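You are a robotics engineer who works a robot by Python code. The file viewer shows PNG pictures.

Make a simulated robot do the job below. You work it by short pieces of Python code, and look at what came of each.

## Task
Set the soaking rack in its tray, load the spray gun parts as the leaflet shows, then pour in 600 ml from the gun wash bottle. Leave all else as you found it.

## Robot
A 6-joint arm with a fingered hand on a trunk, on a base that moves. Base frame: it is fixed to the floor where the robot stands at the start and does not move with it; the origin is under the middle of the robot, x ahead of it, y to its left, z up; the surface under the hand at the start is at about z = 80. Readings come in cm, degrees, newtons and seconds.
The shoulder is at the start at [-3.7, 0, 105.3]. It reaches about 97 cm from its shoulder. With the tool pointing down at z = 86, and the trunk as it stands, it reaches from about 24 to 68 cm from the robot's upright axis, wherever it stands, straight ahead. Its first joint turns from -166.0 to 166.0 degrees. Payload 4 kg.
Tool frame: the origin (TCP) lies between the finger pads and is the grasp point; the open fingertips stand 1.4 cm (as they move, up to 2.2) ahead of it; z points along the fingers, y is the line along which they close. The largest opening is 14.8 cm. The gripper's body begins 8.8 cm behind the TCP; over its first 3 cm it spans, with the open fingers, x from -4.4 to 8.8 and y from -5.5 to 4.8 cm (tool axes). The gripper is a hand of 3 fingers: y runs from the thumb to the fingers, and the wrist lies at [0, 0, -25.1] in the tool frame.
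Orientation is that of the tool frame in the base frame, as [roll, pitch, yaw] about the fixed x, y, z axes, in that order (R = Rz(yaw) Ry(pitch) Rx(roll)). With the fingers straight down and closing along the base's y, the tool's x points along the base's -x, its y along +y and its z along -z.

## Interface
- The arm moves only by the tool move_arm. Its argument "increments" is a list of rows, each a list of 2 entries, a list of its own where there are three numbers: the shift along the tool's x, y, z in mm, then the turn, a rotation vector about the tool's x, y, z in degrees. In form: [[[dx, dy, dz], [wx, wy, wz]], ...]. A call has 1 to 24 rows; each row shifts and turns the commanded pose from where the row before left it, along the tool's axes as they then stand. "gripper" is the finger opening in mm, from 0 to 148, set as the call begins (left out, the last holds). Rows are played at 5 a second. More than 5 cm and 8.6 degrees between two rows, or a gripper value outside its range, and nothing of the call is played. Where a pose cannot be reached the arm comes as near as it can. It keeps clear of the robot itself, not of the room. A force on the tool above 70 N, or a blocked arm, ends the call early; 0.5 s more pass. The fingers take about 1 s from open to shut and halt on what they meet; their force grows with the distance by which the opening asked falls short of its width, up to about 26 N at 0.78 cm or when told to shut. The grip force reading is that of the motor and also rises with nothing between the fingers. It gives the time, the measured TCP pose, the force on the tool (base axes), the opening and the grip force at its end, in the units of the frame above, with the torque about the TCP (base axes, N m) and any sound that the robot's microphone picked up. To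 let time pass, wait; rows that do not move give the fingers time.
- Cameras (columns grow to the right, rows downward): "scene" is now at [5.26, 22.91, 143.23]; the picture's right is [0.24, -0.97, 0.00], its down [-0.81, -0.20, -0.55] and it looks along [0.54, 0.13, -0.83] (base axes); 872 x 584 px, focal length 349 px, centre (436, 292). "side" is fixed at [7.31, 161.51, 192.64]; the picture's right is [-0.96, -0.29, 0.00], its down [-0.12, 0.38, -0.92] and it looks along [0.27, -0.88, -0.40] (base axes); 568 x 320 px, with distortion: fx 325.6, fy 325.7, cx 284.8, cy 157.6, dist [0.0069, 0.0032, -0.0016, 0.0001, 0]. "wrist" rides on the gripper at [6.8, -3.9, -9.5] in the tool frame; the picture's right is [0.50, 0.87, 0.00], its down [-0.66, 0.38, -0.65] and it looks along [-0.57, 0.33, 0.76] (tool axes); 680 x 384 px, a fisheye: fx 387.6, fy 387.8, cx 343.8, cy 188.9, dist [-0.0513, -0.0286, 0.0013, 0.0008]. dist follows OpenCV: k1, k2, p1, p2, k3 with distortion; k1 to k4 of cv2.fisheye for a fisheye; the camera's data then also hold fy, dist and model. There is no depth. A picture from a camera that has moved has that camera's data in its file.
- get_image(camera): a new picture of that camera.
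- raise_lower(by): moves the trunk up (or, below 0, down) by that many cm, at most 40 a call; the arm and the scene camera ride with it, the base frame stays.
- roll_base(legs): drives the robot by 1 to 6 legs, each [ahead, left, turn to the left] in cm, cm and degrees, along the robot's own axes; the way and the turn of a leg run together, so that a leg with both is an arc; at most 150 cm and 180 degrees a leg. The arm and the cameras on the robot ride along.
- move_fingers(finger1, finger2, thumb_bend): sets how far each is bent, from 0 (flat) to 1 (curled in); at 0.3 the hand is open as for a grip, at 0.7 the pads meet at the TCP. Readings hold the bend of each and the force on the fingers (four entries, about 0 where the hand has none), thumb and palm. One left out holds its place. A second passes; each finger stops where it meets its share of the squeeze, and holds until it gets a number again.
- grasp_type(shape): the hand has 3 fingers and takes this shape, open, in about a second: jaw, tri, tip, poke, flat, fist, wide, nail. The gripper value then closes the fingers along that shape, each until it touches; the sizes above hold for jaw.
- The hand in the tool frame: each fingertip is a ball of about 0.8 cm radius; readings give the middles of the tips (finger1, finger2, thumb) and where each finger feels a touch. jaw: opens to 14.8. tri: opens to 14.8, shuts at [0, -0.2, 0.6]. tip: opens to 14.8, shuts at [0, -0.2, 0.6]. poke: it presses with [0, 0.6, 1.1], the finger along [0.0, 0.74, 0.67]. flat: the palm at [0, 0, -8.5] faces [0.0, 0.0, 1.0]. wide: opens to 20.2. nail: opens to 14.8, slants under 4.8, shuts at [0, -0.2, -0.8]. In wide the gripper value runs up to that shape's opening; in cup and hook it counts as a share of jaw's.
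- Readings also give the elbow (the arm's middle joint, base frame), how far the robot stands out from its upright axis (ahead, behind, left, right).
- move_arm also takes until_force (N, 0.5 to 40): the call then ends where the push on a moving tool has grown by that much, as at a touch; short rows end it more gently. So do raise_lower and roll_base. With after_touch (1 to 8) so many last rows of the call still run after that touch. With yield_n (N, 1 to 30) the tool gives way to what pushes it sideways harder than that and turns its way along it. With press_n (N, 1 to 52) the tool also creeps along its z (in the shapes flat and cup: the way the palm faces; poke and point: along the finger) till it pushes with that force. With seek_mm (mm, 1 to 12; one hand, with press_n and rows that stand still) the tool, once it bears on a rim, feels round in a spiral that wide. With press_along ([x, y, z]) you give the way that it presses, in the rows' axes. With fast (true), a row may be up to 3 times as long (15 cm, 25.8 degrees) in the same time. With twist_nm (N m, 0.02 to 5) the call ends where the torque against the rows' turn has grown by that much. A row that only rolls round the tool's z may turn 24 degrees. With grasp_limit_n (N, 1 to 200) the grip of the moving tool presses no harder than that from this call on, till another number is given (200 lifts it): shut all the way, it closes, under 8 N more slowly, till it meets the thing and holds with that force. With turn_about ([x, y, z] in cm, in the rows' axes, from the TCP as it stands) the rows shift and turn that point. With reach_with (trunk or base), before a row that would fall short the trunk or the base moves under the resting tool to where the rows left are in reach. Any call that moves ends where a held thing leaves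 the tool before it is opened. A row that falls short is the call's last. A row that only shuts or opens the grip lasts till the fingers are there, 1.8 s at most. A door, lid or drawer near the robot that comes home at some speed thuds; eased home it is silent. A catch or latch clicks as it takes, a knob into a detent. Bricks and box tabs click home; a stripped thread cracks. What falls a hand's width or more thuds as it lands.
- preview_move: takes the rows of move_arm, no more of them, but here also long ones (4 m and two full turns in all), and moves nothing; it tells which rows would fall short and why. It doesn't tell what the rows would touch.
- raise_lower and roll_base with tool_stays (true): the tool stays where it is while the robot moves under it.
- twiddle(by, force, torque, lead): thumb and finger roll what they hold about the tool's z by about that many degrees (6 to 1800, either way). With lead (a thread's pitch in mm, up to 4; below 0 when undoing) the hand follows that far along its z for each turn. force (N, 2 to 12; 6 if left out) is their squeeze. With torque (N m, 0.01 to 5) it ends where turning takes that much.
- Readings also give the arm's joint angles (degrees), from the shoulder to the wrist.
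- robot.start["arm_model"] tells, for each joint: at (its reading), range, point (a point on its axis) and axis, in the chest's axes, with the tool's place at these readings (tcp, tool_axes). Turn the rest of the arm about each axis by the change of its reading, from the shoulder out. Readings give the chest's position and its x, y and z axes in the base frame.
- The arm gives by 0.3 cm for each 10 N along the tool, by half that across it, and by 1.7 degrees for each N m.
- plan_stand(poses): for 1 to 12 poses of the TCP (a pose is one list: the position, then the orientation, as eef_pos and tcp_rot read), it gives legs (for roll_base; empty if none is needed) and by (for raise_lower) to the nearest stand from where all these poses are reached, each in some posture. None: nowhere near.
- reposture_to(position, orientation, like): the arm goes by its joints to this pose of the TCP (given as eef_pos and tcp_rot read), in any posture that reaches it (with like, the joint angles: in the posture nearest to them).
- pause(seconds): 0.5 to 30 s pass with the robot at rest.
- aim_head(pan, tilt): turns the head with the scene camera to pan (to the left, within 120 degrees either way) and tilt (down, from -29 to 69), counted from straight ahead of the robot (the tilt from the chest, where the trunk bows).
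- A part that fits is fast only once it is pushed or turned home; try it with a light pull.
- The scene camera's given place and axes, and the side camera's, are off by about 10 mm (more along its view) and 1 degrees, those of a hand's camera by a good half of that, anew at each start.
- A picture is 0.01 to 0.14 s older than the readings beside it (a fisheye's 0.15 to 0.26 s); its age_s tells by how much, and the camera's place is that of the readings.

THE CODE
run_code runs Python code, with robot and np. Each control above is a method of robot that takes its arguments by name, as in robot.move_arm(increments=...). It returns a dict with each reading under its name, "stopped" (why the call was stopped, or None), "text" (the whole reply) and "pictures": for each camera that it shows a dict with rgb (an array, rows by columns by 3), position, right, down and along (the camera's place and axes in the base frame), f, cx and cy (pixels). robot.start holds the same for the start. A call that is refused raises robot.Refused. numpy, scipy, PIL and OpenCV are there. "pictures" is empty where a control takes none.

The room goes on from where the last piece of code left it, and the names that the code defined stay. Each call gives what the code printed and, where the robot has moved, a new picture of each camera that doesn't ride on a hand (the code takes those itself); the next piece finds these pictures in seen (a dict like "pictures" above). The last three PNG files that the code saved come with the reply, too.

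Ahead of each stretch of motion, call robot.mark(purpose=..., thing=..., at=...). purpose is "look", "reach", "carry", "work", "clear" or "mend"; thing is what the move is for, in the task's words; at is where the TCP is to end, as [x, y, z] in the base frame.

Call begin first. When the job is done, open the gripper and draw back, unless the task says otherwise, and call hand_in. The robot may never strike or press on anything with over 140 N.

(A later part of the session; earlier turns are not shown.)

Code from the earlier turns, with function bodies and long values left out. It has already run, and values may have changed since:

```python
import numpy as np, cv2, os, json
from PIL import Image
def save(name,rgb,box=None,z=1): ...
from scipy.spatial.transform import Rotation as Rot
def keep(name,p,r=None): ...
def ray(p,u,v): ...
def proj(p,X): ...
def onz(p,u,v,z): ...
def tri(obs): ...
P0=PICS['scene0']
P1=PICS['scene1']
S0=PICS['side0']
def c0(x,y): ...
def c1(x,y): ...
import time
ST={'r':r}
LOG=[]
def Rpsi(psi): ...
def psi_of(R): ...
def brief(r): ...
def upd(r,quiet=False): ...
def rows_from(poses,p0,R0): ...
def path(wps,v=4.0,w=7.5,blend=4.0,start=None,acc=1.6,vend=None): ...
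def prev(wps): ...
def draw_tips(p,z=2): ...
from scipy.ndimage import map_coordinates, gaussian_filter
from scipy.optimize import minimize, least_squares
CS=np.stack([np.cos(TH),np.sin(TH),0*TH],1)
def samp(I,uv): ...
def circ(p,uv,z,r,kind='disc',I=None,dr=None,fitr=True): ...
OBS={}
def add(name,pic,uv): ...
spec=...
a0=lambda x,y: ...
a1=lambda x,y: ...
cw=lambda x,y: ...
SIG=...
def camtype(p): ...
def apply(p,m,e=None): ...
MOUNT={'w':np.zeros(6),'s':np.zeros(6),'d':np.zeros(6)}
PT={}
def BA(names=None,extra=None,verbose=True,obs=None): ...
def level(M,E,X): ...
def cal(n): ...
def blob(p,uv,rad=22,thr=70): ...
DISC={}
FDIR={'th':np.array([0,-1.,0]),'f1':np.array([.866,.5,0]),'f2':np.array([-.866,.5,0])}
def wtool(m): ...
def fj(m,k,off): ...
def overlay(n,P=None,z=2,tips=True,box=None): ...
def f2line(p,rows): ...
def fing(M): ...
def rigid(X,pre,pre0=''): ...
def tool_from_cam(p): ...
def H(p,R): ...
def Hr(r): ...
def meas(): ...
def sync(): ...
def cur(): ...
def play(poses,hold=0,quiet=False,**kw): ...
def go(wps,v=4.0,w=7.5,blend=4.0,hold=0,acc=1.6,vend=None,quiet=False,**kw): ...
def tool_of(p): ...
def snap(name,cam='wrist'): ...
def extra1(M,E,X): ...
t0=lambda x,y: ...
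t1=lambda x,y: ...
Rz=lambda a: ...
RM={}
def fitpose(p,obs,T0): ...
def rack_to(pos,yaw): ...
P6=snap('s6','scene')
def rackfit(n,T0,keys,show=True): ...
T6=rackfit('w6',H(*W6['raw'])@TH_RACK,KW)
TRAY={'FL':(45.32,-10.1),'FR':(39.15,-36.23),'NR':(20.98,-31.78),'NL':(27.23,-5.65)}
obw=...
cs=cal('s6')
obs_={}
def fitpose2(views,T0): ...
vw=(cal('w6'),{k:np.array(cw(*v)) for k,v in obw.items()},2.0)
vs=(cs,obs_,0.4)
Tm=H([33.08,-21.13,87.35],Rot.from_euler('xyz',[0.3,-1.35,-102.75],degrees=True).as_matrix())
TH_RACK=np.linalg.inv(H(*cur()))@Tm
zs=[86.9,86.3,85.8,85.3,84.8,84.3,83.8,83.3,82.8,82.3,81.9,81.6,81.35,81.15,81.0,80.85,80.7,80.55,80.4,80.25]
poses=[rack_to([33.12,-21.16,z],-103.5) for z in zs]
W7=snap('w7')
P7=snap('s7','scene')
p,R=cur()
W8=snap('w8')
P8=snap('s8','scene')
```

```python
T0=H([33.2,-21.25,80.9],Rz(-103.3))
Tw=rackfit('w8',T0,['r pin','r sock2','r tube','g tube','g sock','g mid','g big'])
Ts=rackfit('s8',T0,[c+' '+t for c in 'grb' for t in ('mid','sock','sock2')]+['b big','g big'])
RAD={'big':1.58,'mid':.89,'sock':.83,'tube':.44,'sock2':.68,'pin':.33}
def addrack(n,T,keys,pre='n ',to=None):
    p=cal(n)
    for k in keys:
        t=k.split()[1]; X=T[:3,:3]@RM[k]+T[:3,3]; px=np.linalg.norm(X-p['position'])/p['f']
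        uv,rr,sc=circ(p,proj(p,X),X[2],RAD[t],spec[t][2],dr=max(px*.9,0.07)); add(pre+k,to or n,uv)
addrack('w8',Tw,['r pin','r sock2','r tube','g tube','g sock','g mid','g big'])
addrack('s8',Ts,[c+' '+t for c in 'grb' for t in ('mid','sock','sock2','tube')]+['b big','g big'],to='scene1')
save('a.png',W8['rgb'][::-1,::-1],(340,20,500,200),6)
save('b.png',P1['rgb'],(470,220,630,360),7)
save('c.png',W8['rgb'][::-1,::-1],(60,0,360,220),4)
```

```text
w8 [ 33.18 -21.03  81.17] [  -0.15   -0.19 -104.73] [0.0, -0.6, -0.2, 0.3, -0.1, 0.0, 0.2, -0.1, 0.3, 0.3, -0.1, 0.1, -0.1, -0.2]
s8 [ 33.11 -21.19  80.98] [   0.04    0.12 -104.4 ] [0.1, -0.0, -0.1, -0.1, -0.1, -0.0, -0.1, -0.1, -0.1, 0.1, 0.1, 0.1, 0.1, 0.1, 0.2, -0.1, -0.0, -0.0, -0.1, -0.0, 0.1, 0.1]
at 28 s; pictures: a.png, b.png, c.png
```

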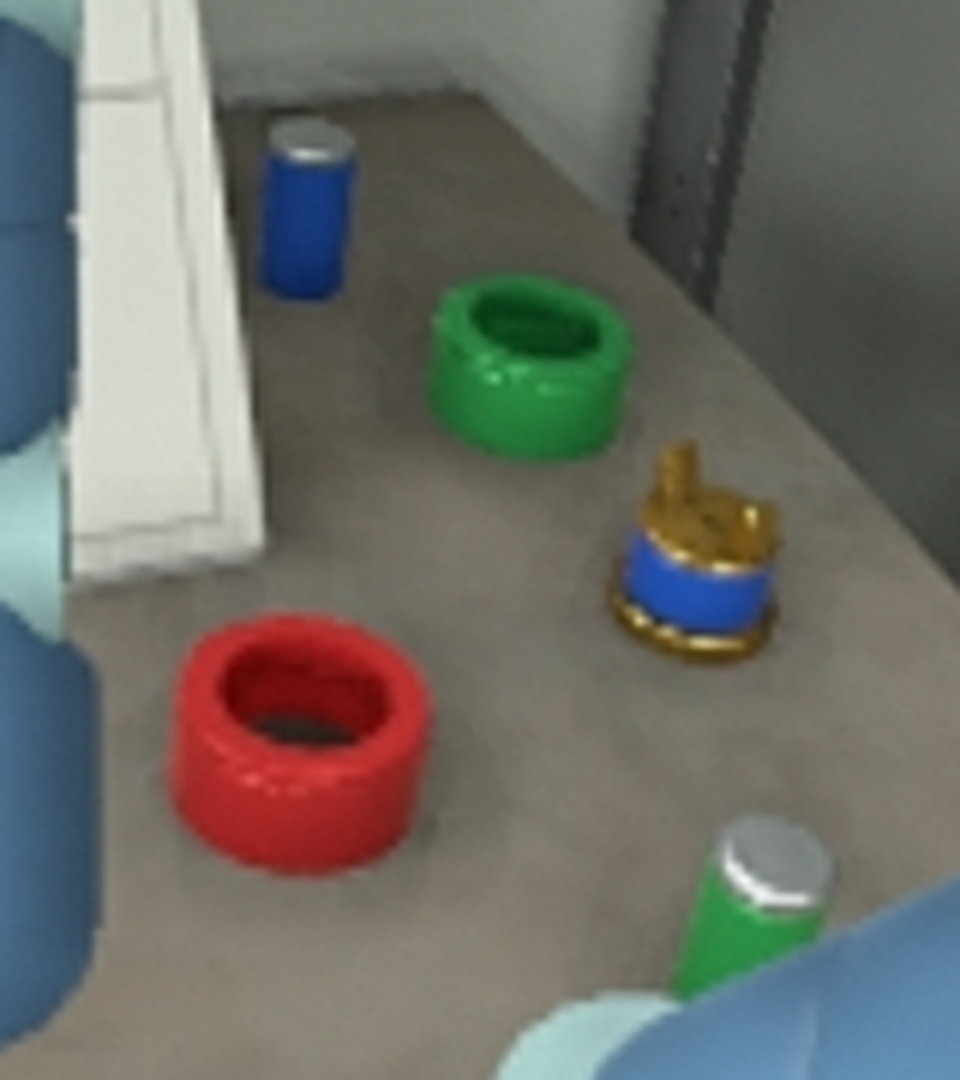

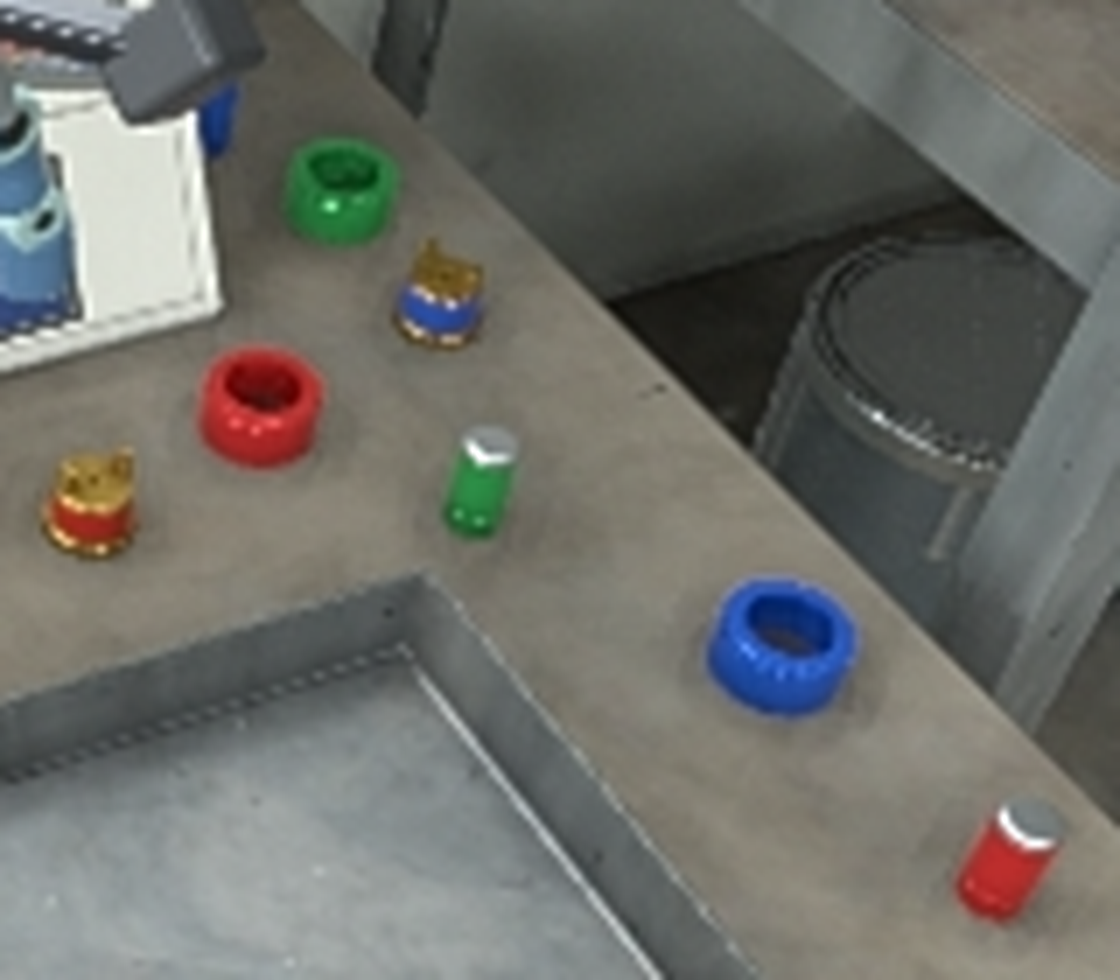

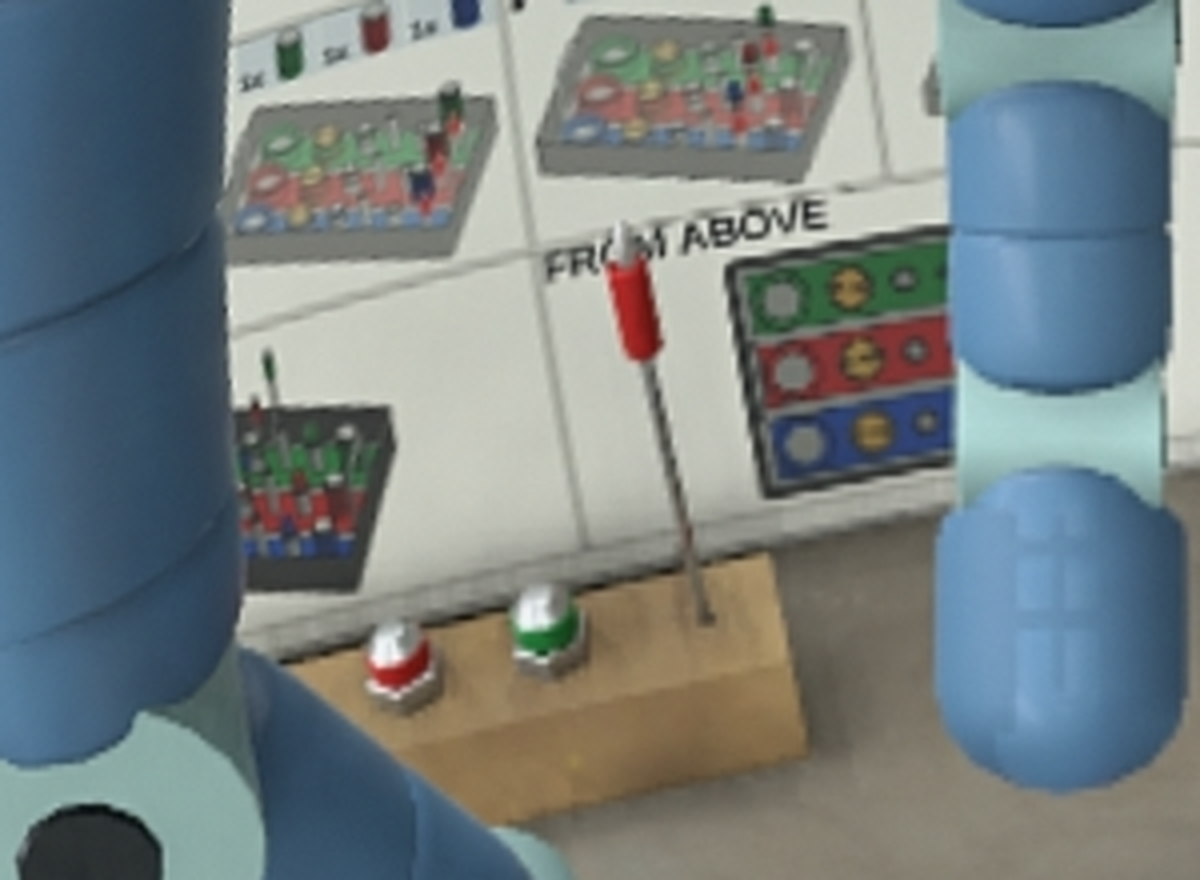

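```python
fa=lambda x,y:(679-(340+(x+.5)/6-.5),383-(20+(y+.5)/6-.5)); fb=lambda x,y:(470+(x+.5)/7-.5,220+(y+.5)/7-.5); fc=lambda x,y:(679-(60+(x+.5)/4-.5),383-((y+.5)/4-.5))
for k,a,b in [('rring top',(304,694),(263,381)),('gring top',(534,322),(343,171)),('gknob top',(776,856),(491,443)),('leaf BR',(264,546),(222,309))]:
    add(k,'w8',fa(*a)); add(k,'scene1',fb(*b)); SIG[k]=0.7
add('rknob top','w8',cw(109,114)); add('rknob top','scene1',fb(1031,821)); SIG['rknob top']=.7
add('rneedle foot','w8',fc(707,620)); add('rneedle foot','scene1',t1(291,-21) ); add('rneedle foot','wrist0',cw(252,128)); SIG['rneedle foot']=1.0
OBS['rneedle foot']['scene1']=np.array((405+(291+.5)/6-.5,280+(39+.5)/6-.5))
def rigidRM(X,pre):
    ks=[k for k in X if k.startswith(pre) and k[len(pre):] in RM]
    A=np.array([RM[k[len(pre):]] for k in ks]); B=np.array([X[k] for k in ks])
    a=A-A.mean(0); b=B-B.mean(0); th=np.arctan2((a[:,0]*b[:,1]-a[:,1]*b[:,0]).sum(),(a[:,:2]*b[:,:2]).sum())
    Rr=Rot.from_euler('z',th).as_matrix(); rigidRM.T=H(B.mean(0)-Rr@A.mean(0),Rr)
    return (b-a@Rr.T).ravel()/0.04
def extra1(M,E,X): return np.concatenate([level(M,E,X),fing(M),rigid(X,'m '),[(X['rack far left'][2]-80.5)/0.08],rigidRM(X,'n ')])
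t_=time.time(); BA(extra=extra1); print(time.time()-t_)
rigidRM(PT,'n '); TR=rigidRM.T; print(TR[:3,3],np.degrees(np.arctan2(TR[1,0],TR[0,0])))
for k in ['rring top','gring top','gknob top','leaf BR','rknob top','rneedle foot','blue noz','blue needle top','seam end','tray far left']: print(k,PT[k],BA.sd[k])
def colscore(p,c):
    I=p['rgb'].astype(float)+1; s_=I.sum(2)+40; i='rgb'.index(c); o=[j for j in range(3) if j!=i]
    return np.clip((I[...,i]-np.maximum(I[...,o[0]],I[...,o[1]]) if c=='r' else I[...,i]-I[...,0])/s_*3,0,0.7)
def hull_pts(p,x,y,prof,n=90,ax=None):
    if ax is None: P=np.concatenate([np.array([x,y,z])+r_*CS for z,r_ in prof])
    q=proj(p,P).astype(np.float32); h=q[cv2.convexHull(q,returnPoints=False)[:,0]].astype(float)
    h=np.vstack([h,h[:1]]); d=np.linalg.norm(np.diff(h,axis=0),axis=1); c=np.concatenate([[0],np.cumsum(d)])
    s_=(np.arange(n)+.5)/n*c[-1]; pt=np.stack([np.interp(s_,c,h[:,0]),np.interp(s_,c,h[:,1])],1)
    i=np.clip(np.searchsorted(c,s_)-1,0,len(d)-1); tg=np.diff(h,axis=0)[i]/np.maximum(d[i],1e-9)[:,None]; nr=np.stack([tg[:,1],-tg[:,0]],1)
    if np.mean(np.sum(nr*(pt-pt.mean(0)),1))<0: nr=-nr
    return pt,nr
def silfit(views,c,x0,proff,steps,blurs=(2.0,0.7)):
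    x=np.array(x0,float)
    for b in blurs:
        Ss=[(p,gaussian_filter(colscore(p,c),b)) for p in views]
        def f(x):
            tot=0
            for p,S in Ss:
                pt,nr=hull_pts(p,x[0],x[1],proff(x)); d=max(b,0.8); tot+=np.mean(samp(S,pt-d*nr)-samp(S,pt+d*nr))
            return -tot
        x=minimize(f,x,method='Nelder-Mead',options={'initial_simplex':np.vstack([x,x+np.diag(steps)*b/2]),'xatol':2e-3,'fatol':1e-5,'maxiter':1500}).x
    return x,-f(x)/len(views)
ringprof=lambda R,z0,z1:[(z0,R-.12),(z0+.15,R),(z1-.25,R),(z1,R-.2)]
for c,xy,vs in [('r',(51,-39.8),['w8','scene1','scene0']),('g',(59,-51.9),['w8','scene1','scene0']),('b',(31.6,-46.3),['scene1'])]:
    if len(vs)>1: print(c,silfit([cal(v) for v in vs],c,[*xy,2.3,80,82.4],lambda x:ringprof(*x[2:]),[.3,.3,.1,.2,.2]))
    print(c,silfit([cal(v) for v in vs],c,[*xy,2.3,82.4],lambda x:ringprof(x[2],80,x[3]),[.3,.3,.1,.2]))
```

```text
cost 56.31110267023083 n 233
w [-0.34  0.45  1.43 -0.33 -0.15  0.12] [0.04 0.13 0.12 0.15 0.16 0.12]
s [ 0.27 -0.13 -0.68  0.22 -0.11  0.22] [0.2  0.28 0.2  0.21 0.16 0.12]
scene0 err [-0.   -0.   -0.   -0.01 -0.01  0.01] rms 0.32 []
scene1 err [ 0.    0.    0.    0.02 -0.   -0.01] rms 0.27 []
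w1 err [-0.01  0.01 -0.    0.02  0.02  0.13] rms 0.33 []
w2 err [-0.04  0.01 -0.05 -0.03  0.13  0.01] rms 0.49 []
w3 err [ 0.06 -0.    0.06  0.11  0.01 -0.04] rms 0.26 []
w8 err [-0.01 -0.   -0.   -0.06  0.03  0.01] rms 0.10 []
wrist0 err [ 0.01 -0.01 -0.01 -0.09 -0.05 -0.1 ] rms 0.24 []
2.8340327739715576
[ 33.21 -21.14  81.05] -104.50117845545543
rring top [ 51.76 -40.79  81.5 ] [0.97 0.88 1.11]
gring top [ 59.96 -53.4   81.51] [1.17 1.26 1.06]
gknob top [ 53.   -59.04  67.62] [24.8  38.02 39.63]
leaf BR [ 57.19 -43.9   80.13] [1.01 0.88 1.02]
rknob top [ 20.78 -43.79  84.38] [0.14 0.35 0.37]
rneedle foot [ 55.02 -24.85  83.55] [0.32 0.15 0.38]
blue noz [62.52  4.81 84.54] [0.28 0.14 0.3 ]
blue needle top [60.56 -2.75 94.17] [0.27 0.12 0.27]
seam end [89.33  5.52 79.43] [0.58 0.2  0.42]
tray far left [ 45.37 -10.24  84.59] [0.17 0.1  0.35]
r (array([ 51.16, -40.28,   2.32,  79.81,  82.39]), np.float64(0.3502473743549804))
r (array([ 51.03, -40.14,   2.31,  82.55]), np.float64(0.3486591455524016))
g (array([ 59.94, -53.48,   2.27,  79.06,  81.63]), np.float64(0.32645215879121087))
g (array([ 59.08, -52.47,   2.27,  82.41]), np.float64(0.30907485206867125))
b (array([ 31.38, -46.46,   2.3 ,  82.55]), np.float64(0.42175674140494257))
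at 28 s; pictures: none, as the robot has not moved
```

```python
TRi=np.linalg.inv(TR)
def torack(X): return TRi[:3,:3]@np.array(X)+TRi[:3,3]
def fromrack(x): return TR[:3,:3]@np.array(x,float)+TR[:3,3]
zp=TR[2,3]; s5=lambda x,y:(405+(x+.5)/5-.5,280+(y+.5)/5-.5)
for q in [(398,27),(452,155),(1070,15)]: print('post w8',torack(onz(cal('w8'),*cw(*q),zp)))
for q in [(685,250),(752,350)]: print('post s8',torack(onz(cal('s8'),*s5(*q),zp)))
T2=H([0,0,0],Rz(0)); Tm3=H(PT['m r sock']*[1,1,0]+[0,0,80.52],Rz(-15.45)); Ti=np.linalg.inv(Tm3)
for n,q in [('w3',(1275,50)),('w3',(150,193)),('w3',(1242,270)),('w2',(1068,163)),('w2',(147,133))]:
    X=onz(cal(n),*cw(*q),80.52); print('post',n,Ti[:3,:3]@X+Ti[:3,3])
for k,v in TRAY.items(): print(k,torack([*v,84.6]))
print('tray FL w8',torack(onz(cal('w8'),*cw(1142,197),84.6)), torack(tri([(cal('w8'),*cw(1142,197)),(cal('scene1'),*t1(131,266))])[0]))
def drawlines(im,p,segs,z,col=(255,0,255),off=(0,0)):
    for a,b in segs:
        q=proj(p,np.linspace(a,b,20)); q=np.round(((q-off)+.5)*z-.5).astype(np.int32); cv2.polylines(im,[q],False,col,1)
def handle_segs(h=7.0,u0=-12.55,u1=12.1,v=2.9):
    S=[]
    for u in (u0,u1):
        P=[fromrack(x) for x in [(u,v,0),(u,v,h-.8),(u,v-.8,h),(u,-v+.8,h),(u,-v,h-.8),(u,-v,0)]]; S+=list(zip(P[:-1],P[1:]))
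    return S
im=np.array(overlay('s8',{},z=5,tips=False)); drawlines(im,cal('s8'),handle_segs(),5); Image.fromarray(im[290*5:430*5,415*5:600*5]).save('a.png')
im=np.array(overlay('w8',{},z=2,tips=False)); drawlines(im,cal('w8'),handle_segs(),2); Image.fromarray(im[:300]).save('b.png')
D={('w3','th','d'):(497,243),('w3','th','m'):(235,315),('w3','f1','d'):(976,206),('w3','f1','m'):(1198,333),('w4','th','d'):(566,271),('w4','th','m'):(305,335),('w4','f1','d'):(925,229),('w4','f1','m'):(1146,347)}
for k,v in D.items(): DISC[k]=np.array(cw(*v))
for off in (0.9,1.1):
    print(off,{k:np.round(fj(MOUNT['w'],k,off),2).tolist() for k in DISC})
print(wtool(MOUNT['w'])['position'])
```

```text
post w8 [12.36 -2.86  0.  ]
post w8 [12.42  3.    0.  ]
post w8 [-12.67   2.82   0.  ]
post s8 [12.97  3.35  0.  ]
post s8 [12.59 -2.65  0.  ]
post w3 [-12.63  -2.92   0.  ]
post w3 [12.06 -3.01  0.  ]
post w3 [-12.73   2.94   0.  ]
post w2 [-12.6    2.85   0.  ]
post w2 [12.11 -2.88  0.  ]
FL [-13.72   8.96   3.55]
FR [13.13  9.53  3.55]
NR [13.37 -9.17  3.55]
NL [-13.5   -9.67   3.55]
tray FL w8 [-13.98   9.5    3.55] [-13.8    9.19   3.74]
0.9 {('wrist0', 'th', 'd'): [7.74, -1.88], ('wrist0', 'th', 'm'): [6.59, -4.9], ('wrist0', 'f1', 'd'): [7.66, -1.94], ('w1', 'th', 'd'): [4.84, -1.87], ('w1', 'th', 'm'): [6.37, -4.76], ('w1', 'f1', 'd'): [5.11, -1.48], ('w1', 'f1', 'm'): [5.94, -4.66], ('w3', 'th', 'd'): [3.26, -1.67], ('w3', 'th', 'm'): [5.18, -4.15], ('w3', 'f1', 'd'): [3.82, -1.26], ('w3', 'f1', 'm'): [5.05, -4.31], ('w4', 'th', 'd'): [2.45, -1.63], ('w4', 'th', 'm'): [4.54, -4.03], ('w4', 'f1', 'd'): [3.17, -1.27], ('w4', 'f1', 'm'): [4.55, -4.2]}
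1.1 {('wrist0', 'th', 'd'): [7.56, -2.17], ('wrist0', 'th', 'm'): [6.46, -5.06], ('wrist0', 'f1', 'd'): [7.47, -2.21], ('w1', 'th', 'd'): [4.78, -2.16], ('w1', 'th', 'm'): [6.24, -4.92], ('w1', 'f1', 'd'): [5.03, -1.77], ('w1', 'f1', 'm'): [5.82, -4.81], ('w3', 'th', 'd'): [3.27, -1.97], ('w3', 'th', 'm'): [5.11, -4.35], ('w3', 'f1', 'd'): [3.79, -1.56], ('w3', 'f1', 'm'): [4.97, -4.48], ('w4', 'th', 'd'): [2.49, -1.93], ('w4', 'th', 'm'): [4.5, -4.23], ('w4', 'f1', 'd'): [3.16, -1.57], ('w4', 'f1', 'm'): [4.48, -4.38]}
[ 5.48 -3.55 -8.56]
at 28 s; pictures: a.png, b.png
```

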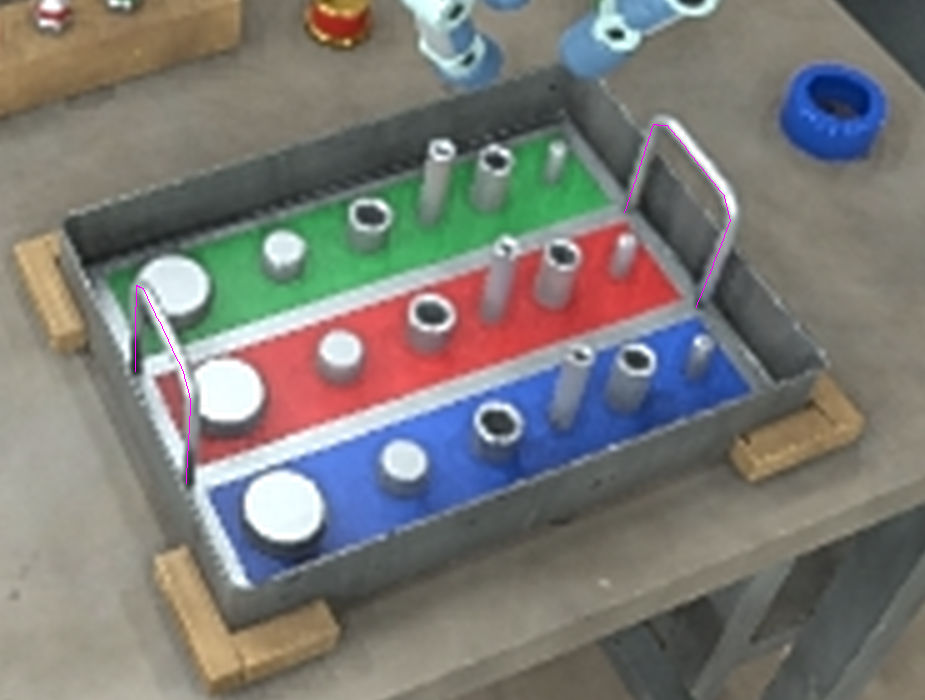

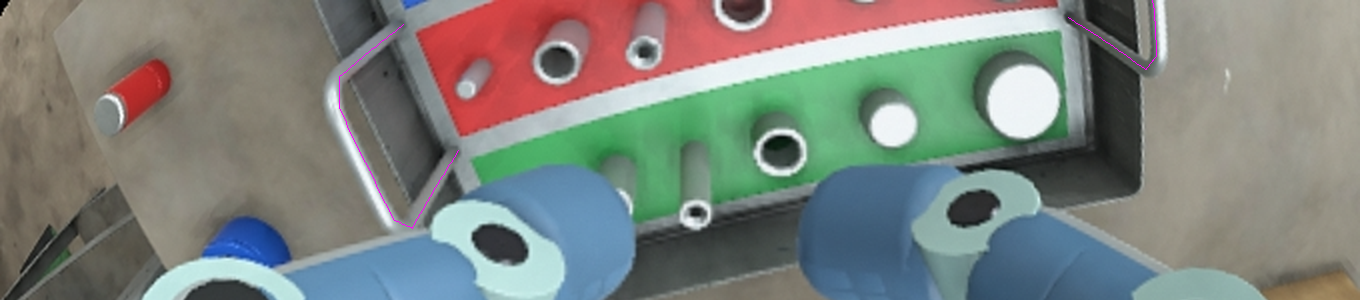

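```python
RT=[0.8,1.45,2.17,4.2,8.2]
FM={'th':dict(dr=[1.95,2.5,3.26,4.85,7.7],dz=[-1.6,-1.63,-1.67,-1.87,-1.9],mr=[4.1,4.55,5.18,6.3,6.6],mz=[-3.9,-4.03,-4.15,-4.76,-4.9]),
    'f':dict(dr=[2.6,3.17,3.8,5.1,7.7],dz=[-1.2,-1.27,-1.26,-1.5,-1.9],mr=[4.1,4.55,5.05,5.95,6.6],mz=[-4.1,-4.2,-4.3,-4.66,-4.9])}
def hand_spheres(rts,body=True):
    rts=[rts]*3 if np.isscalar(rts) else rts; P=[];Rr=[];L=[]
    for nm,rt in zip(['f1','f2','th'],rts):
        m=FM['th' if nm=='th' else 'f']; g=lambda k:np.interp(rt,RT,m[k])
        ch=[(rt+0.1,0.5,0.98),(g('dr'),g('dz'),0.98),(g('mr'),g('mz'),0.95),(3.3,-9.5,1.05)]
        for a,b in zip(ch[:-1],ch[1:]):
            for f in np.linspace(0,1,9 if b[1]>-9 else 12):
                q=np.array(a)*(1-f)+np.array(b)*f; P.append(FDIR[nm]*q[0]+[0,0,q[1]]); Rr.append(q[2]); L.append(nm)
    if body:
        for rr in (0,1.3,2.6,3.8):
            for a in np.linspace(0,2*np.pi,1 if rr==0 else 14,endpoint=False):
                for z in ((-9.5,) if rr<3 else (-9.6,-11.5,-13.5,-15.5)): P.append([rr*np.cos(a),rr*np.sin(a),z]); Rr.append(1.0); L.append('palm')
        for q,rr in [((6.8,-3.9,-9.8),2.2),((5,-2.9,-12),1.6)]: P.append(q); Rr.append(rr); L.append('cam')
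        for z in (-18,-21,-25,-29): P.append([0,0,z]); Rr.append(4.8); L.append('wrist')
    return np.array(P,float),np.array(Rr),L
def sd_cyl(P,x,y,R,z0,z1):
    a=np.hypot(P[:,0]-x,P[:,1]-y)-R; b=np.maximum(z0-P[:,2],P[:,2]-z1)
    return np.hypot(np.maximum(a,0),np.maximum(b,0))+np.minimum(np.maximum(a,b),0)
def sd_box(P,lo,hi):
    q=np.maximum(np.array(lo)-P,P-np.array(hi)); return np.linalg.norm(np.maximum(q,0),axis=1)+np.minimum(q.max(1),0)
def sd_cap(P,a,b,R):
    a=np.array(a,float);b=np.array(b,float); t=np.clip((P-a)@(b-a)/((b-a)@(b-a)),0,1); return np.linalg.norm(P-a-t[:,None]*(b-a),axis=1)-R
OUT={'big':1.58,'mid':.9,'sock':.97,'tube':.53,'sock2':.78,'pin':.37}
def rack_obs(placed=(),skip=()):
    O={}
    for k,v in RM.items():
        if k not in skip: O[k]=(sd_cyl,v[0],v[1],OUT[k.split()[1]],0,v[2])
    O['plate']=(sd_box,(-14,-10,-1),(14,10,0))
    O['wall-u']=(sd_box,(-13.8,-9.6,0),(-13.5,9.3,3.7)); O['wall+u']=(sd_box,(13.05,-9.6,0),(13.4,9.6,3.7))
    O['wall+v']=(sd_box,(-13.8,9.0,0),(13.4,9.5,3.7)); O['wall-v']=(sd_box,(-13.8,-9.6,0),(13.4,-9.15,3.7))
    for u in (-12.65,12.25):
        Q=[(u,2.9,0),(u,2.9,6.5),(u,2.2,7.15),(u,-2.2,7.15),(u,-2.9,6.5),(u,-2.9,0)]
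        for i in range(5): O['h%+d_%d'%(u,i)]=(sd_cap,Q[i],Q[i+1],0.27)
    for k in placed:
        v=RM[k]
        for i,(R_,z0,z1) in enumerate(PARTSHAPE[k.split()[1]]): O['part %s %d'%(k,i)]=(sd_cyl,v[0],v[1],R_,z0,z1)
    return O
PARTSHAPE={'big':[(2.3,0,2.55)],'mid':[(1.65,0,.4),(1.42,0,3.5)],'sock':[(1.1,1.8,2.5),(.8,2.5,4.0)],'pin':[(.97,0,4.4)],'sock2':[(.62,2.9,5.0)],'tube':[(.15,5,12),(.45,11,14.3)]}
def clear(O,p,R,rts,lifts=(0,),updir=(0,0,1),who=False):
    S,Rr,L=hand_spheres(rts); P0_=S@R.T+p
    P=np.concatenate([P0_+np.array(updir)*l for l in lifts]); Rr_=np.tile(Rr,len(lifts))
    best=(9,None,None)
    for k,o in O.items():
        d=o[0](P,*o[1:])-Rr_; i=d.argmin()
        if d[i]<best[0]: best=(round(float(d[i]),2),k,L[i%len(L)])
    return best if who else best[0]
LIFTS=np.arange(0,7,0.7)
for col,placed in [('r',[]),('r',['g big','b big']),('g',[]),('g',['r big']),('b',['r big'])]:
    k=col+' big'; O=rack_obs(placed,skip=[k])
    for zt in (2.5,3.2):
        res=[(clear(O,np.array([RM[k][0],RM[k][1],zt]),Rpsi(a),3.2,LIFTS,who=True),a) for a in range(0,360,5)]
        res.sort(key=lambda x:-x[0][0]); print(col,placed,zt,res[:3])
def pose6(p,psi): return [*map(float,p),*map(float,Rot.from_matrix(Rpsi(psi)).as_euler('xyz',degrees=True))]
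for nm,L in {'right':[(51,-40,82),(59,-52.5,82),(65.7,-51.5,84),(20.8,-43.8,84),(28,-11,84),(25,-29.5,84),(28,-11,92),(55,-25,105)],'all':[(75.6,2,82),(65.7,-51.5,84),(28,-11,84),(25,-29.5,84)],'left':[(75.6,2,82),(28,-11,84),(62.5,4.8,85),(60.5,-2.7,105)],'g':[(59,-52.5,82),(41,-13,84)]}.items():
    print(nm,robot.plan_stand(poses=[pose6(p,-14) for p in L])['text'])
```

```text
r [] 2.5 [((-0.15, 'h-12_4', 'th'), 0), ((-0.15, 'h-12_4', 'f1'), 120), ((-0.15, 'h-12_4', 'f2'), 240)]
r [] 3.2 [((-0.15, 'h-12_4', 'th'), 0), ((-0.15, 'h-12_4', 'f1'), 120), ((-0.15, 'h-12_4', 'f2'), 240)]
r ['g big', 'b big'] 2.5 [((-0.15, 'h-12_4', 'th'), 0), ((-0.15, 'h-12_4', 'f1'), 120), ((-0.15, 'h-12_4', 'f2'), 240)]
r ['g big', 'b big'] 3.2 [((-0.15, 'h-12_4', 'th'), 0), ((-0.15, 'h-12_4', 'f1'), 120), ((-0.15, 'h-12_4', 'f2'), 240)]
g [] 2.5 [((-0.28, 'wall+v', 'th'), 260), ((-0.37, 'wall-u', 'th'), 265), ((-0.53, 'wall+v', 'th'), 255)]
g [] 3.2 [((-0.15, 'wall+v', 'th'), 260), ((-0.19, 'wall-u', 'th'), 265), ((-0.35, 'wall+v', 'f1'), 20)]
g ['r big'] 2.5 [((-0.76, 'wall+v', 'th'), 250), ((-0.79, 'part r big 0', 'f2'), 255), ((-0.83, 'part r big 0', 'th'), 20)]
g ['r big'] 3.2 [((-0.5, 'part r big 0', 'f2'), 255), ((-0.59, 'wall+v', 'f1'), 15), ((-0.59, 'wall+v', 'f2'), 135)]
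b ['r big'] 2.5 [((-0.61, 'part r big 0', 'f1'), 350), ((-0.72, 'wall-v', 'f2'), 225), ((-0.79, 'part r big 0', 'f2'), 105)]
b ['r big'] 3.2 [((-0.45, 'wall-v', 'th'), 350), ((-0.5, 'part r big 0', 'f2'), 105), ((-0.5, 'part r big 0', 'th'), 225)]
right legs: None
by: None
all legs: None
by: None
left legs: None
by: None
g legs: [[15.0, -15.0, 0.0]]
by: -10.0
at 28 s; pictures: scene, side
```

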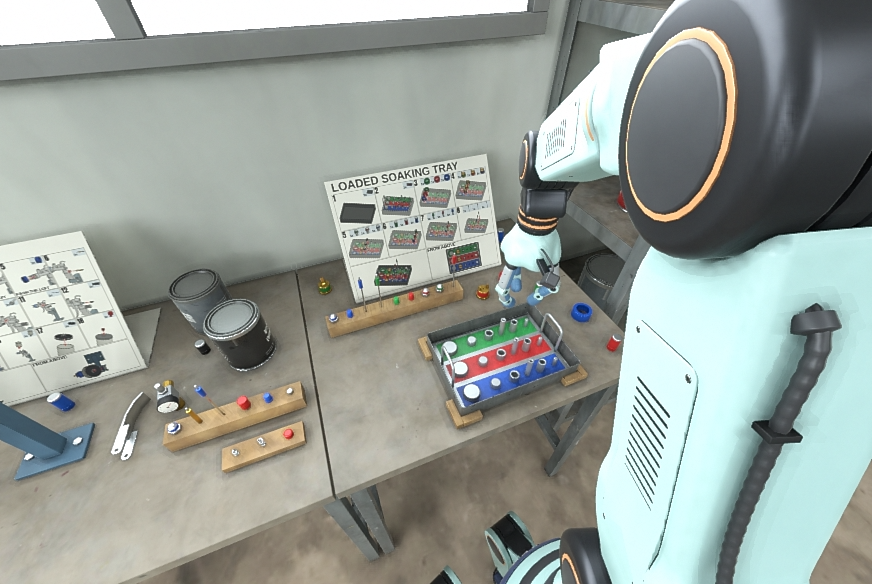

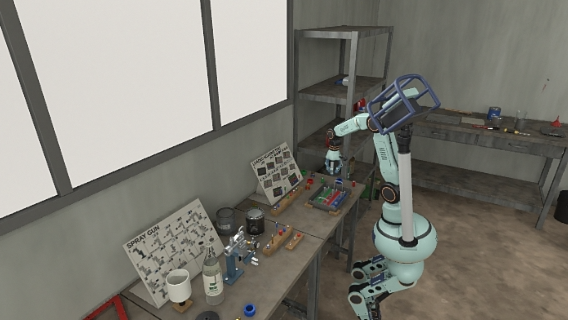

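```python
def Rtilt(psi,tilt,az):
    """hand with finger2 at azimuth psi; the wrist leans by tilt toward azimuth az"""
    ax=np.array([-np.sin(np.radians(az)),np.cos(np.radians(az)),0])
    return Rot.from_rotvec(ax*tilt,degrees=True).as_matrix()@Rpsi(psi)
for nm,p in [('g ring',(59,-52.5,82.5)),('b knob',(65.7,-51.5,84)),('b cap',(51.4,-50,82.5)),('g cap',(75.6,2,82.5)),('r ring',(51,-40,82.5))]:
    az=np.degrees(np.arctan2(p[1],p[0]+3.7))+180
    for tl in (0,12,24):
        print(nm,tl,prev([(p,Rtilt(az-180,tl,az))]).split('fingertips')[0].strip())
print([ (l['eef_pos'],l['stands out'],l['chest position']) for l in LOG[-4:]])
save('a.png',S0['rgb'],(280,170,460,320),6)
save('b.png',P0['rgb'],(420,400,760,584),3)
```

```text
g ring 0 would fall short: row 1 (row 1: the arm is stretched; short by 10.8 cm and 2.0 degrees; no clear posture reaches the last pose from here; it does with the base 14.1 cm ahead and -14.1 to the left; with reach_with the robot looks for a place from which the rows are in reach)
g ring 12 would fall short: row 1 (row 1: the arm is stretched; short by 5.5 cm and 2.0 degrees; no clear posture reaches the last pose from here; it does with the base 7.1 cm ahead and -7.1 to the left; it does with the tool turned by [-13.0, -27.0, 2.0] degrees about the base axes; with reach_with the robot looks for a place from which the rows are in reach)
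g ring 24 every row is in reach
b knob 0 would fall short: row 1 (row 1: the arm is stretched; short by 15.6 cm and 2.0 degrees; no clear posture reaches the last pose from here; it does with the base 14.1 cm ahead and -14.1 to the left; with reach_with the robot looks for a place from which the rows are in reach)
b knob 12 would fall short: row 1 (row 1: the arm is stretched; short by 11.2 cm and 4.0 degrees; no clear posture reaches the last pose from here; it does with the base 20.0 cm ahead and 0.0 to the left; with reach_with the robot looks for a place from which the rows are in reach)
b knob 24 would fall short: row 1 (row 1: the arm is stretched; short by 5.4 cm and 2.0 degrees; no clear posture reaches the last pose from here; it does with the base 7.1 cm ahead and -7.1 to the left; it does with the tool turned by [-12.0, -28.0, 3.0] degrees about the base axes; with reach_with the robot looks for a place from which the rows are in reach)
b cap 0 would fall short: row 1 (row 1: the arm is stretched; short by 2.4 cm and 1.0 degrees; no clear posture reaches the last pose from here; it does with the base 7.1 cm ahead and -7.1 to the left; it does with the tool turned by [-14.0, -27.0, 0.0] degrees about the base axes; with reach_with the robot looks for a place from which the rows are in reach)
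b cap 12 every row is in reach
b cap 24 every row is in reach
g cap 0 would fall short: row 1 (row 1: the arm is stretched; short by 8.7 cm and 5.0 degrees; no clear posture reaches the last pose from here; it does with the base 20.0 cm ahead and 0.0 to the left; it does with the tool turned by [9.0, -29.0, 0.0] degrees about the base axes; with reach_with the robot looks for a place from which the rows are in reach)
g cap 12 would fall short: row 1 (row 1: the arm is stretched; short by 2.4 cm and 2.0 degrees; the last pose is in reach with the trunk moved by 10.0 cm; with reach_with the robot looks for a place from which the rows are in reach)
g cap 24 every row is in reach
r ring 0 every row is in reach
r ring 12 every row is in reach
r ring 24 every row is in reach
[([33.15, -21.56, 82.74], [38.6, 30.8, 36.1, 30.4], [-6.59, 0.07, 105.85]), ([33.15, -21.56, 82.62], [38.6, 30.8, 36.1, 30.4], [-6.59, 0.07, 105.85]), ([33.12, -21.54, 82.65], [39.1, 30.8, 36.1, 30.3], [-6.61, 0.08, 105.85]), ([33.08, -22.83, 99.88], [39.0, 30.8, 36.1, 28.7], [-6.61, 0.09, 105.85])]
at 28 s; pictures: scene, side, a.png, b.png
```

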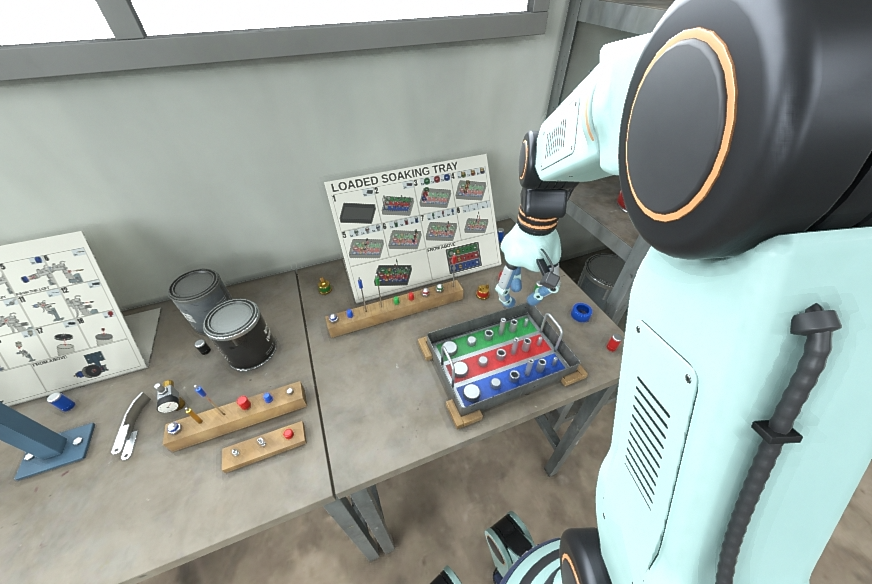

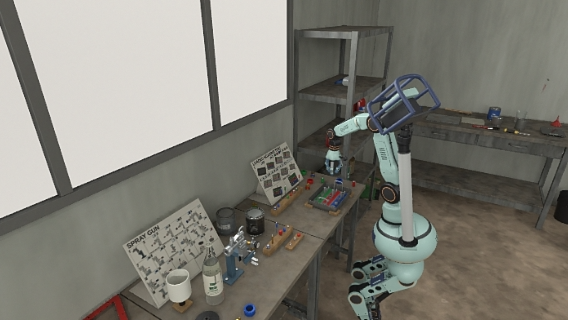

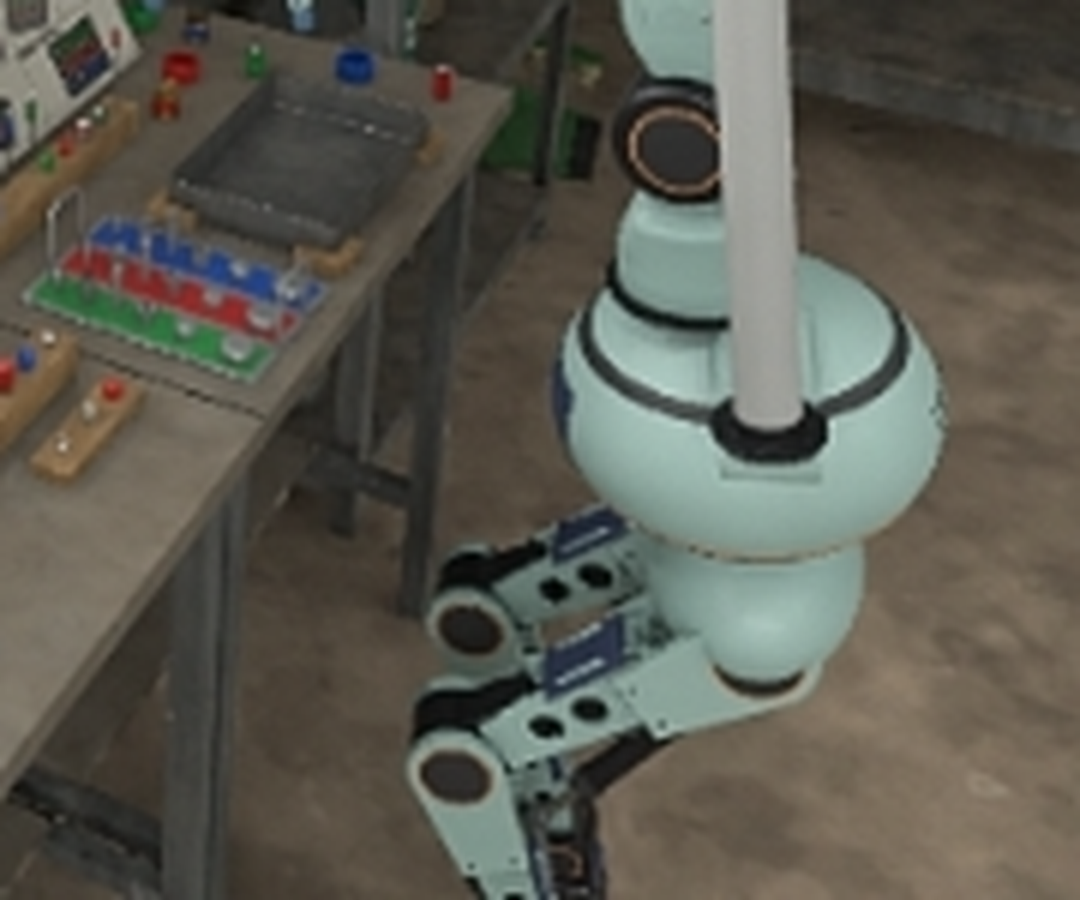

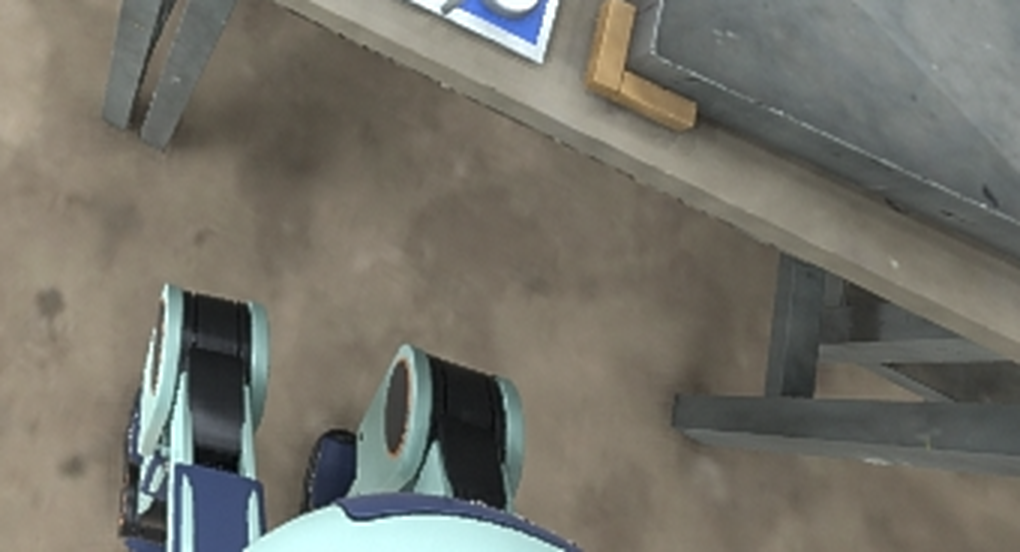

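```python
cs0=cal('scene0'); sb=lambda x,y:(420+x/3,400+y/3); sa=lambda x,y:(280+x/6,170+y/6)
TAB=Rz(-13.5)
tb=lambda X:np.round(TAB.T@np.array(X),1)   # (depth, left, z)
print('L knee hub',tri([(cs0,*sb(152,360)),(S0,*sa(455,775))]))
print('R knee hub',tri([(cs0,*sb(398,405)),(S0,*sa(470,628))]))
print('knee front',onz(cs0,*sb(215,290),42),onz(cs0,*sb(460,362),42))
for z in (72,76,80,84): print('belly front',z,onz(cs0,*sb(500,510),z),onz(cs0,*sb(570,545),z))
d=ray(S0,*sa(550,385)); t=(0-S0['position'][1])/d[1]; print('belly side',S0['position']+t*d)
d=ray(S0,*sa(945,410)); t=(0-S0['position'][1])/d[1]; print('belly back',S0['position']+t*d)
for nm,q in {'seam leg':sb(160,150),'seam leg2':sb(142,140),'right leg a':sb(675,395),'right leg b':sb(672,428)}.items(): X=onz(cs0,*q,0); print(nm,X,tb(X))
for q in [sb(340,0),sb(700,185),sb(1015,335)]: X=onz(cs0,*q,80); print('edge',X,tb(X))
c=cal('s8')
for q in [(650,362),(512,218)]: X=onz(c,*q,80); print('corner',X,tb(X))
for nm,p in [('g ring',(59,-52.5,82.5)),('b knob',(65.7,-51.5,84)),('b cap',(51.4,-50,82.5)),('g cap',(75.6,2,82.5)),('r ring',(51,-40,82.5)),('r knob',(20.8,-43.8,84)),('b noz',(62.5,4.8,84)),('rack',TR[:3,3]),('bottle',(65,71,80)),('leafBR',PT['leaf BR']),('leafBL',(67.1,-2.6,80))]: print(nm,tb(p))
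```

```text
L knee hub (array([ 8.39, 15.02, 42.18]), [array([ 0.1, -0.8]), array([0.3, 0.1])])
R knee hub (array([ 9.41, -4.25, 43.14]), [array([-0.3,  2.5]), array([-0.8, -0.2])])
knee front [14.34 10.79 42.  ] [14.08 -9.3  42.  ]
belly front 72 [ 5.13 -2.18 72.  ] [ 4.52 -5.78 72.  ]
belly front 76 [ 5.12 -0.8  76.  ] [ 4.55 -4.21 76.  ]
belly front 80 [ 5.12  0.58 80.  ] [ 4.58 -2.63 80.  ]
belly front 84 [ 5.12  1.96 84.  ] [ 4.61 -1.05 84.  ]
belly side [ 4.12  0.   78.18]
belly back [-29.84   0.    82.78]
seam leg [31.71 15.05  0.  ] [27.3 22.   0. ]
seam leg2 [32.33 17.49  0.  ] [27.4 24.6  0. ]
right leg a [ 20.41 -46.1    0.  ] [ 30.6 -40.1   0. ]
right leg b [ 17.14 -45.52   0.  ] [ 27.3 -40.3   0. ]
edge [27.79 10.15 80.  ] [24.7 16.4 80. ]
edge [ 22.26 -10.05  80.  ] [24.  -4.6 80. ]
edge [ 18.74 -25.08  80.  ] [ 24.1 -20.   80. ]
corner [ 13.49 -47.97  80.  ] [ 24.3 -43.5  80. ]
corner [ 72.99 -63.46  80.  ] [ 85.8 -44.7  80. ]
g ring [ 69.6 -37.3  82.5]
b knob [ 75.9 -34.7  84. ]
b cap [ 61.7 -36.6  82.5]
g cap [73.  19.6 82.5]
r ring [ 58.9 -27.   82.5]
r knob [ 30.5 -37.7  84. ]
b noz [59.7 19.3 84. ]
rack [ 37.2 -12.8  81. ]
bottle [46.6 84.2 80. ]
leafBR [ 65.9 -29.3  80.1]
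leafBL [65.9 13.1 80. ]
at 28 s; pictures: none, as the robot has not moved
```

```python
def reach_from(stand,heading,poses):
    rx,ry,rh=ST['r']['robot x, y, heading']
    Tn=H([stand[0],stand[1],0],Rz(heading)); Tc=H([rx,ry,0],Rz(rh)); out=[]
    for nm,p,R in poses:
        T=Tc@np.linalg.inv(Tn)@H(p,R)
        t=prev([(T[:3,3],T[:3,:3])]).split('fingertips')[0].strip()
        out.append(nm+': '+('ok' if t.startswith('every') else t[31:100]))
    return out
for d,l in [(7,-9),(9,-9),(11,-9)]:
    st=TAB@np.array([d,l,0]); sh=st[:2]+Rz(-13.5)[:2,:2]@[-3.7,0]; L=[]
    for nm,p,tls in [('g ring',(59,-52.5,82.8),(0,8)),('b knob',(65.7,-51.8,84),(8,14)),('g cap',(75.6,2,82.5),(6,12))]:
        az=np.degrees(np.arctan2(p[1]-sh[1],p[0]-sh[0]))+180
        for tl in tls: L.append((nm+str(tl),p,Rtilt(az-180,tl,az)))
    for k,z in [('b big',83.5),('b mid',83.5),('b sock',84.5),('b sock',93),('b tube',94),('b tube',106)]:
        X=fromrack(RM[k]); L.append((k+str(z),(X[0],X[1],z),Rpsi(-14)))
    print(d,l,st,reach_from(st,-13.5,L))
```

```text
7 -9 [  4.71 -10.39   0.  ] ['g ring0: ok', 'g ring8: ok', 'b knob8:  the arm is stretched; short by 2.0 cm and 1.0 degrees; the last pose', 'b knob14: ok', 'g cap6:  the arm is stretched; short by 0.7 cm and 1.0 degrees; the last pose', 'g cap12: ok', 'b big83.5: ok', 'b mid83.5: ok', 'b sock84.5: ok', 'b sock93: ok', 'b tube94: ok', 'b tube106: ok']
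9 -9 [  6.65 -10.85   0.  ] ['g ring0: ok', 'g ring8: ok', 'b knob8: ok', 'b knob14: ok', 'g cap6: ok', 'g cap12: ok', 'b big83.5:  joint 3 at its end (1 is at the shoulder); short by 2.3 cm and 2.0 d', 'b mid83.5:  joint 3 at its end (1 is at the shoulder); short by 3.1 cm and 3.0 d', 'b sock84.5:  joint 3 at its end (1 is at the shoulder); short by 1.6 cm and 2.0 d', 'b sock93: ok', 'b tube94: ok', 'b tube106: ok']
11 -9 [  8.6  -11.32   0.  ] ['g ring0: ok', 'g ring8: ok', 'b knob8: ok', 'b knob14: ok', 'g cap6: ok', 'g cap12: ok', 'b big83.5:  joint 3 at its end (1 is at the shoulder); short by 7.7 cm and 7.0 d', 'b mid83.5:  joint 3 at its end (1 is at the shoulder); short by 6.1 cm and 5.0 d', 'b sock84.5:  joint 3 at its end (1 is at the shoulder); short by 4.4 cm and 5.0 d', 'b sock93: ok', 'b tube94: ok', "b tube106:  the arm would meet the robot's body; short by 8.0 cm and 11.0 degree"]
at 28 s; pictures: scene, side
```

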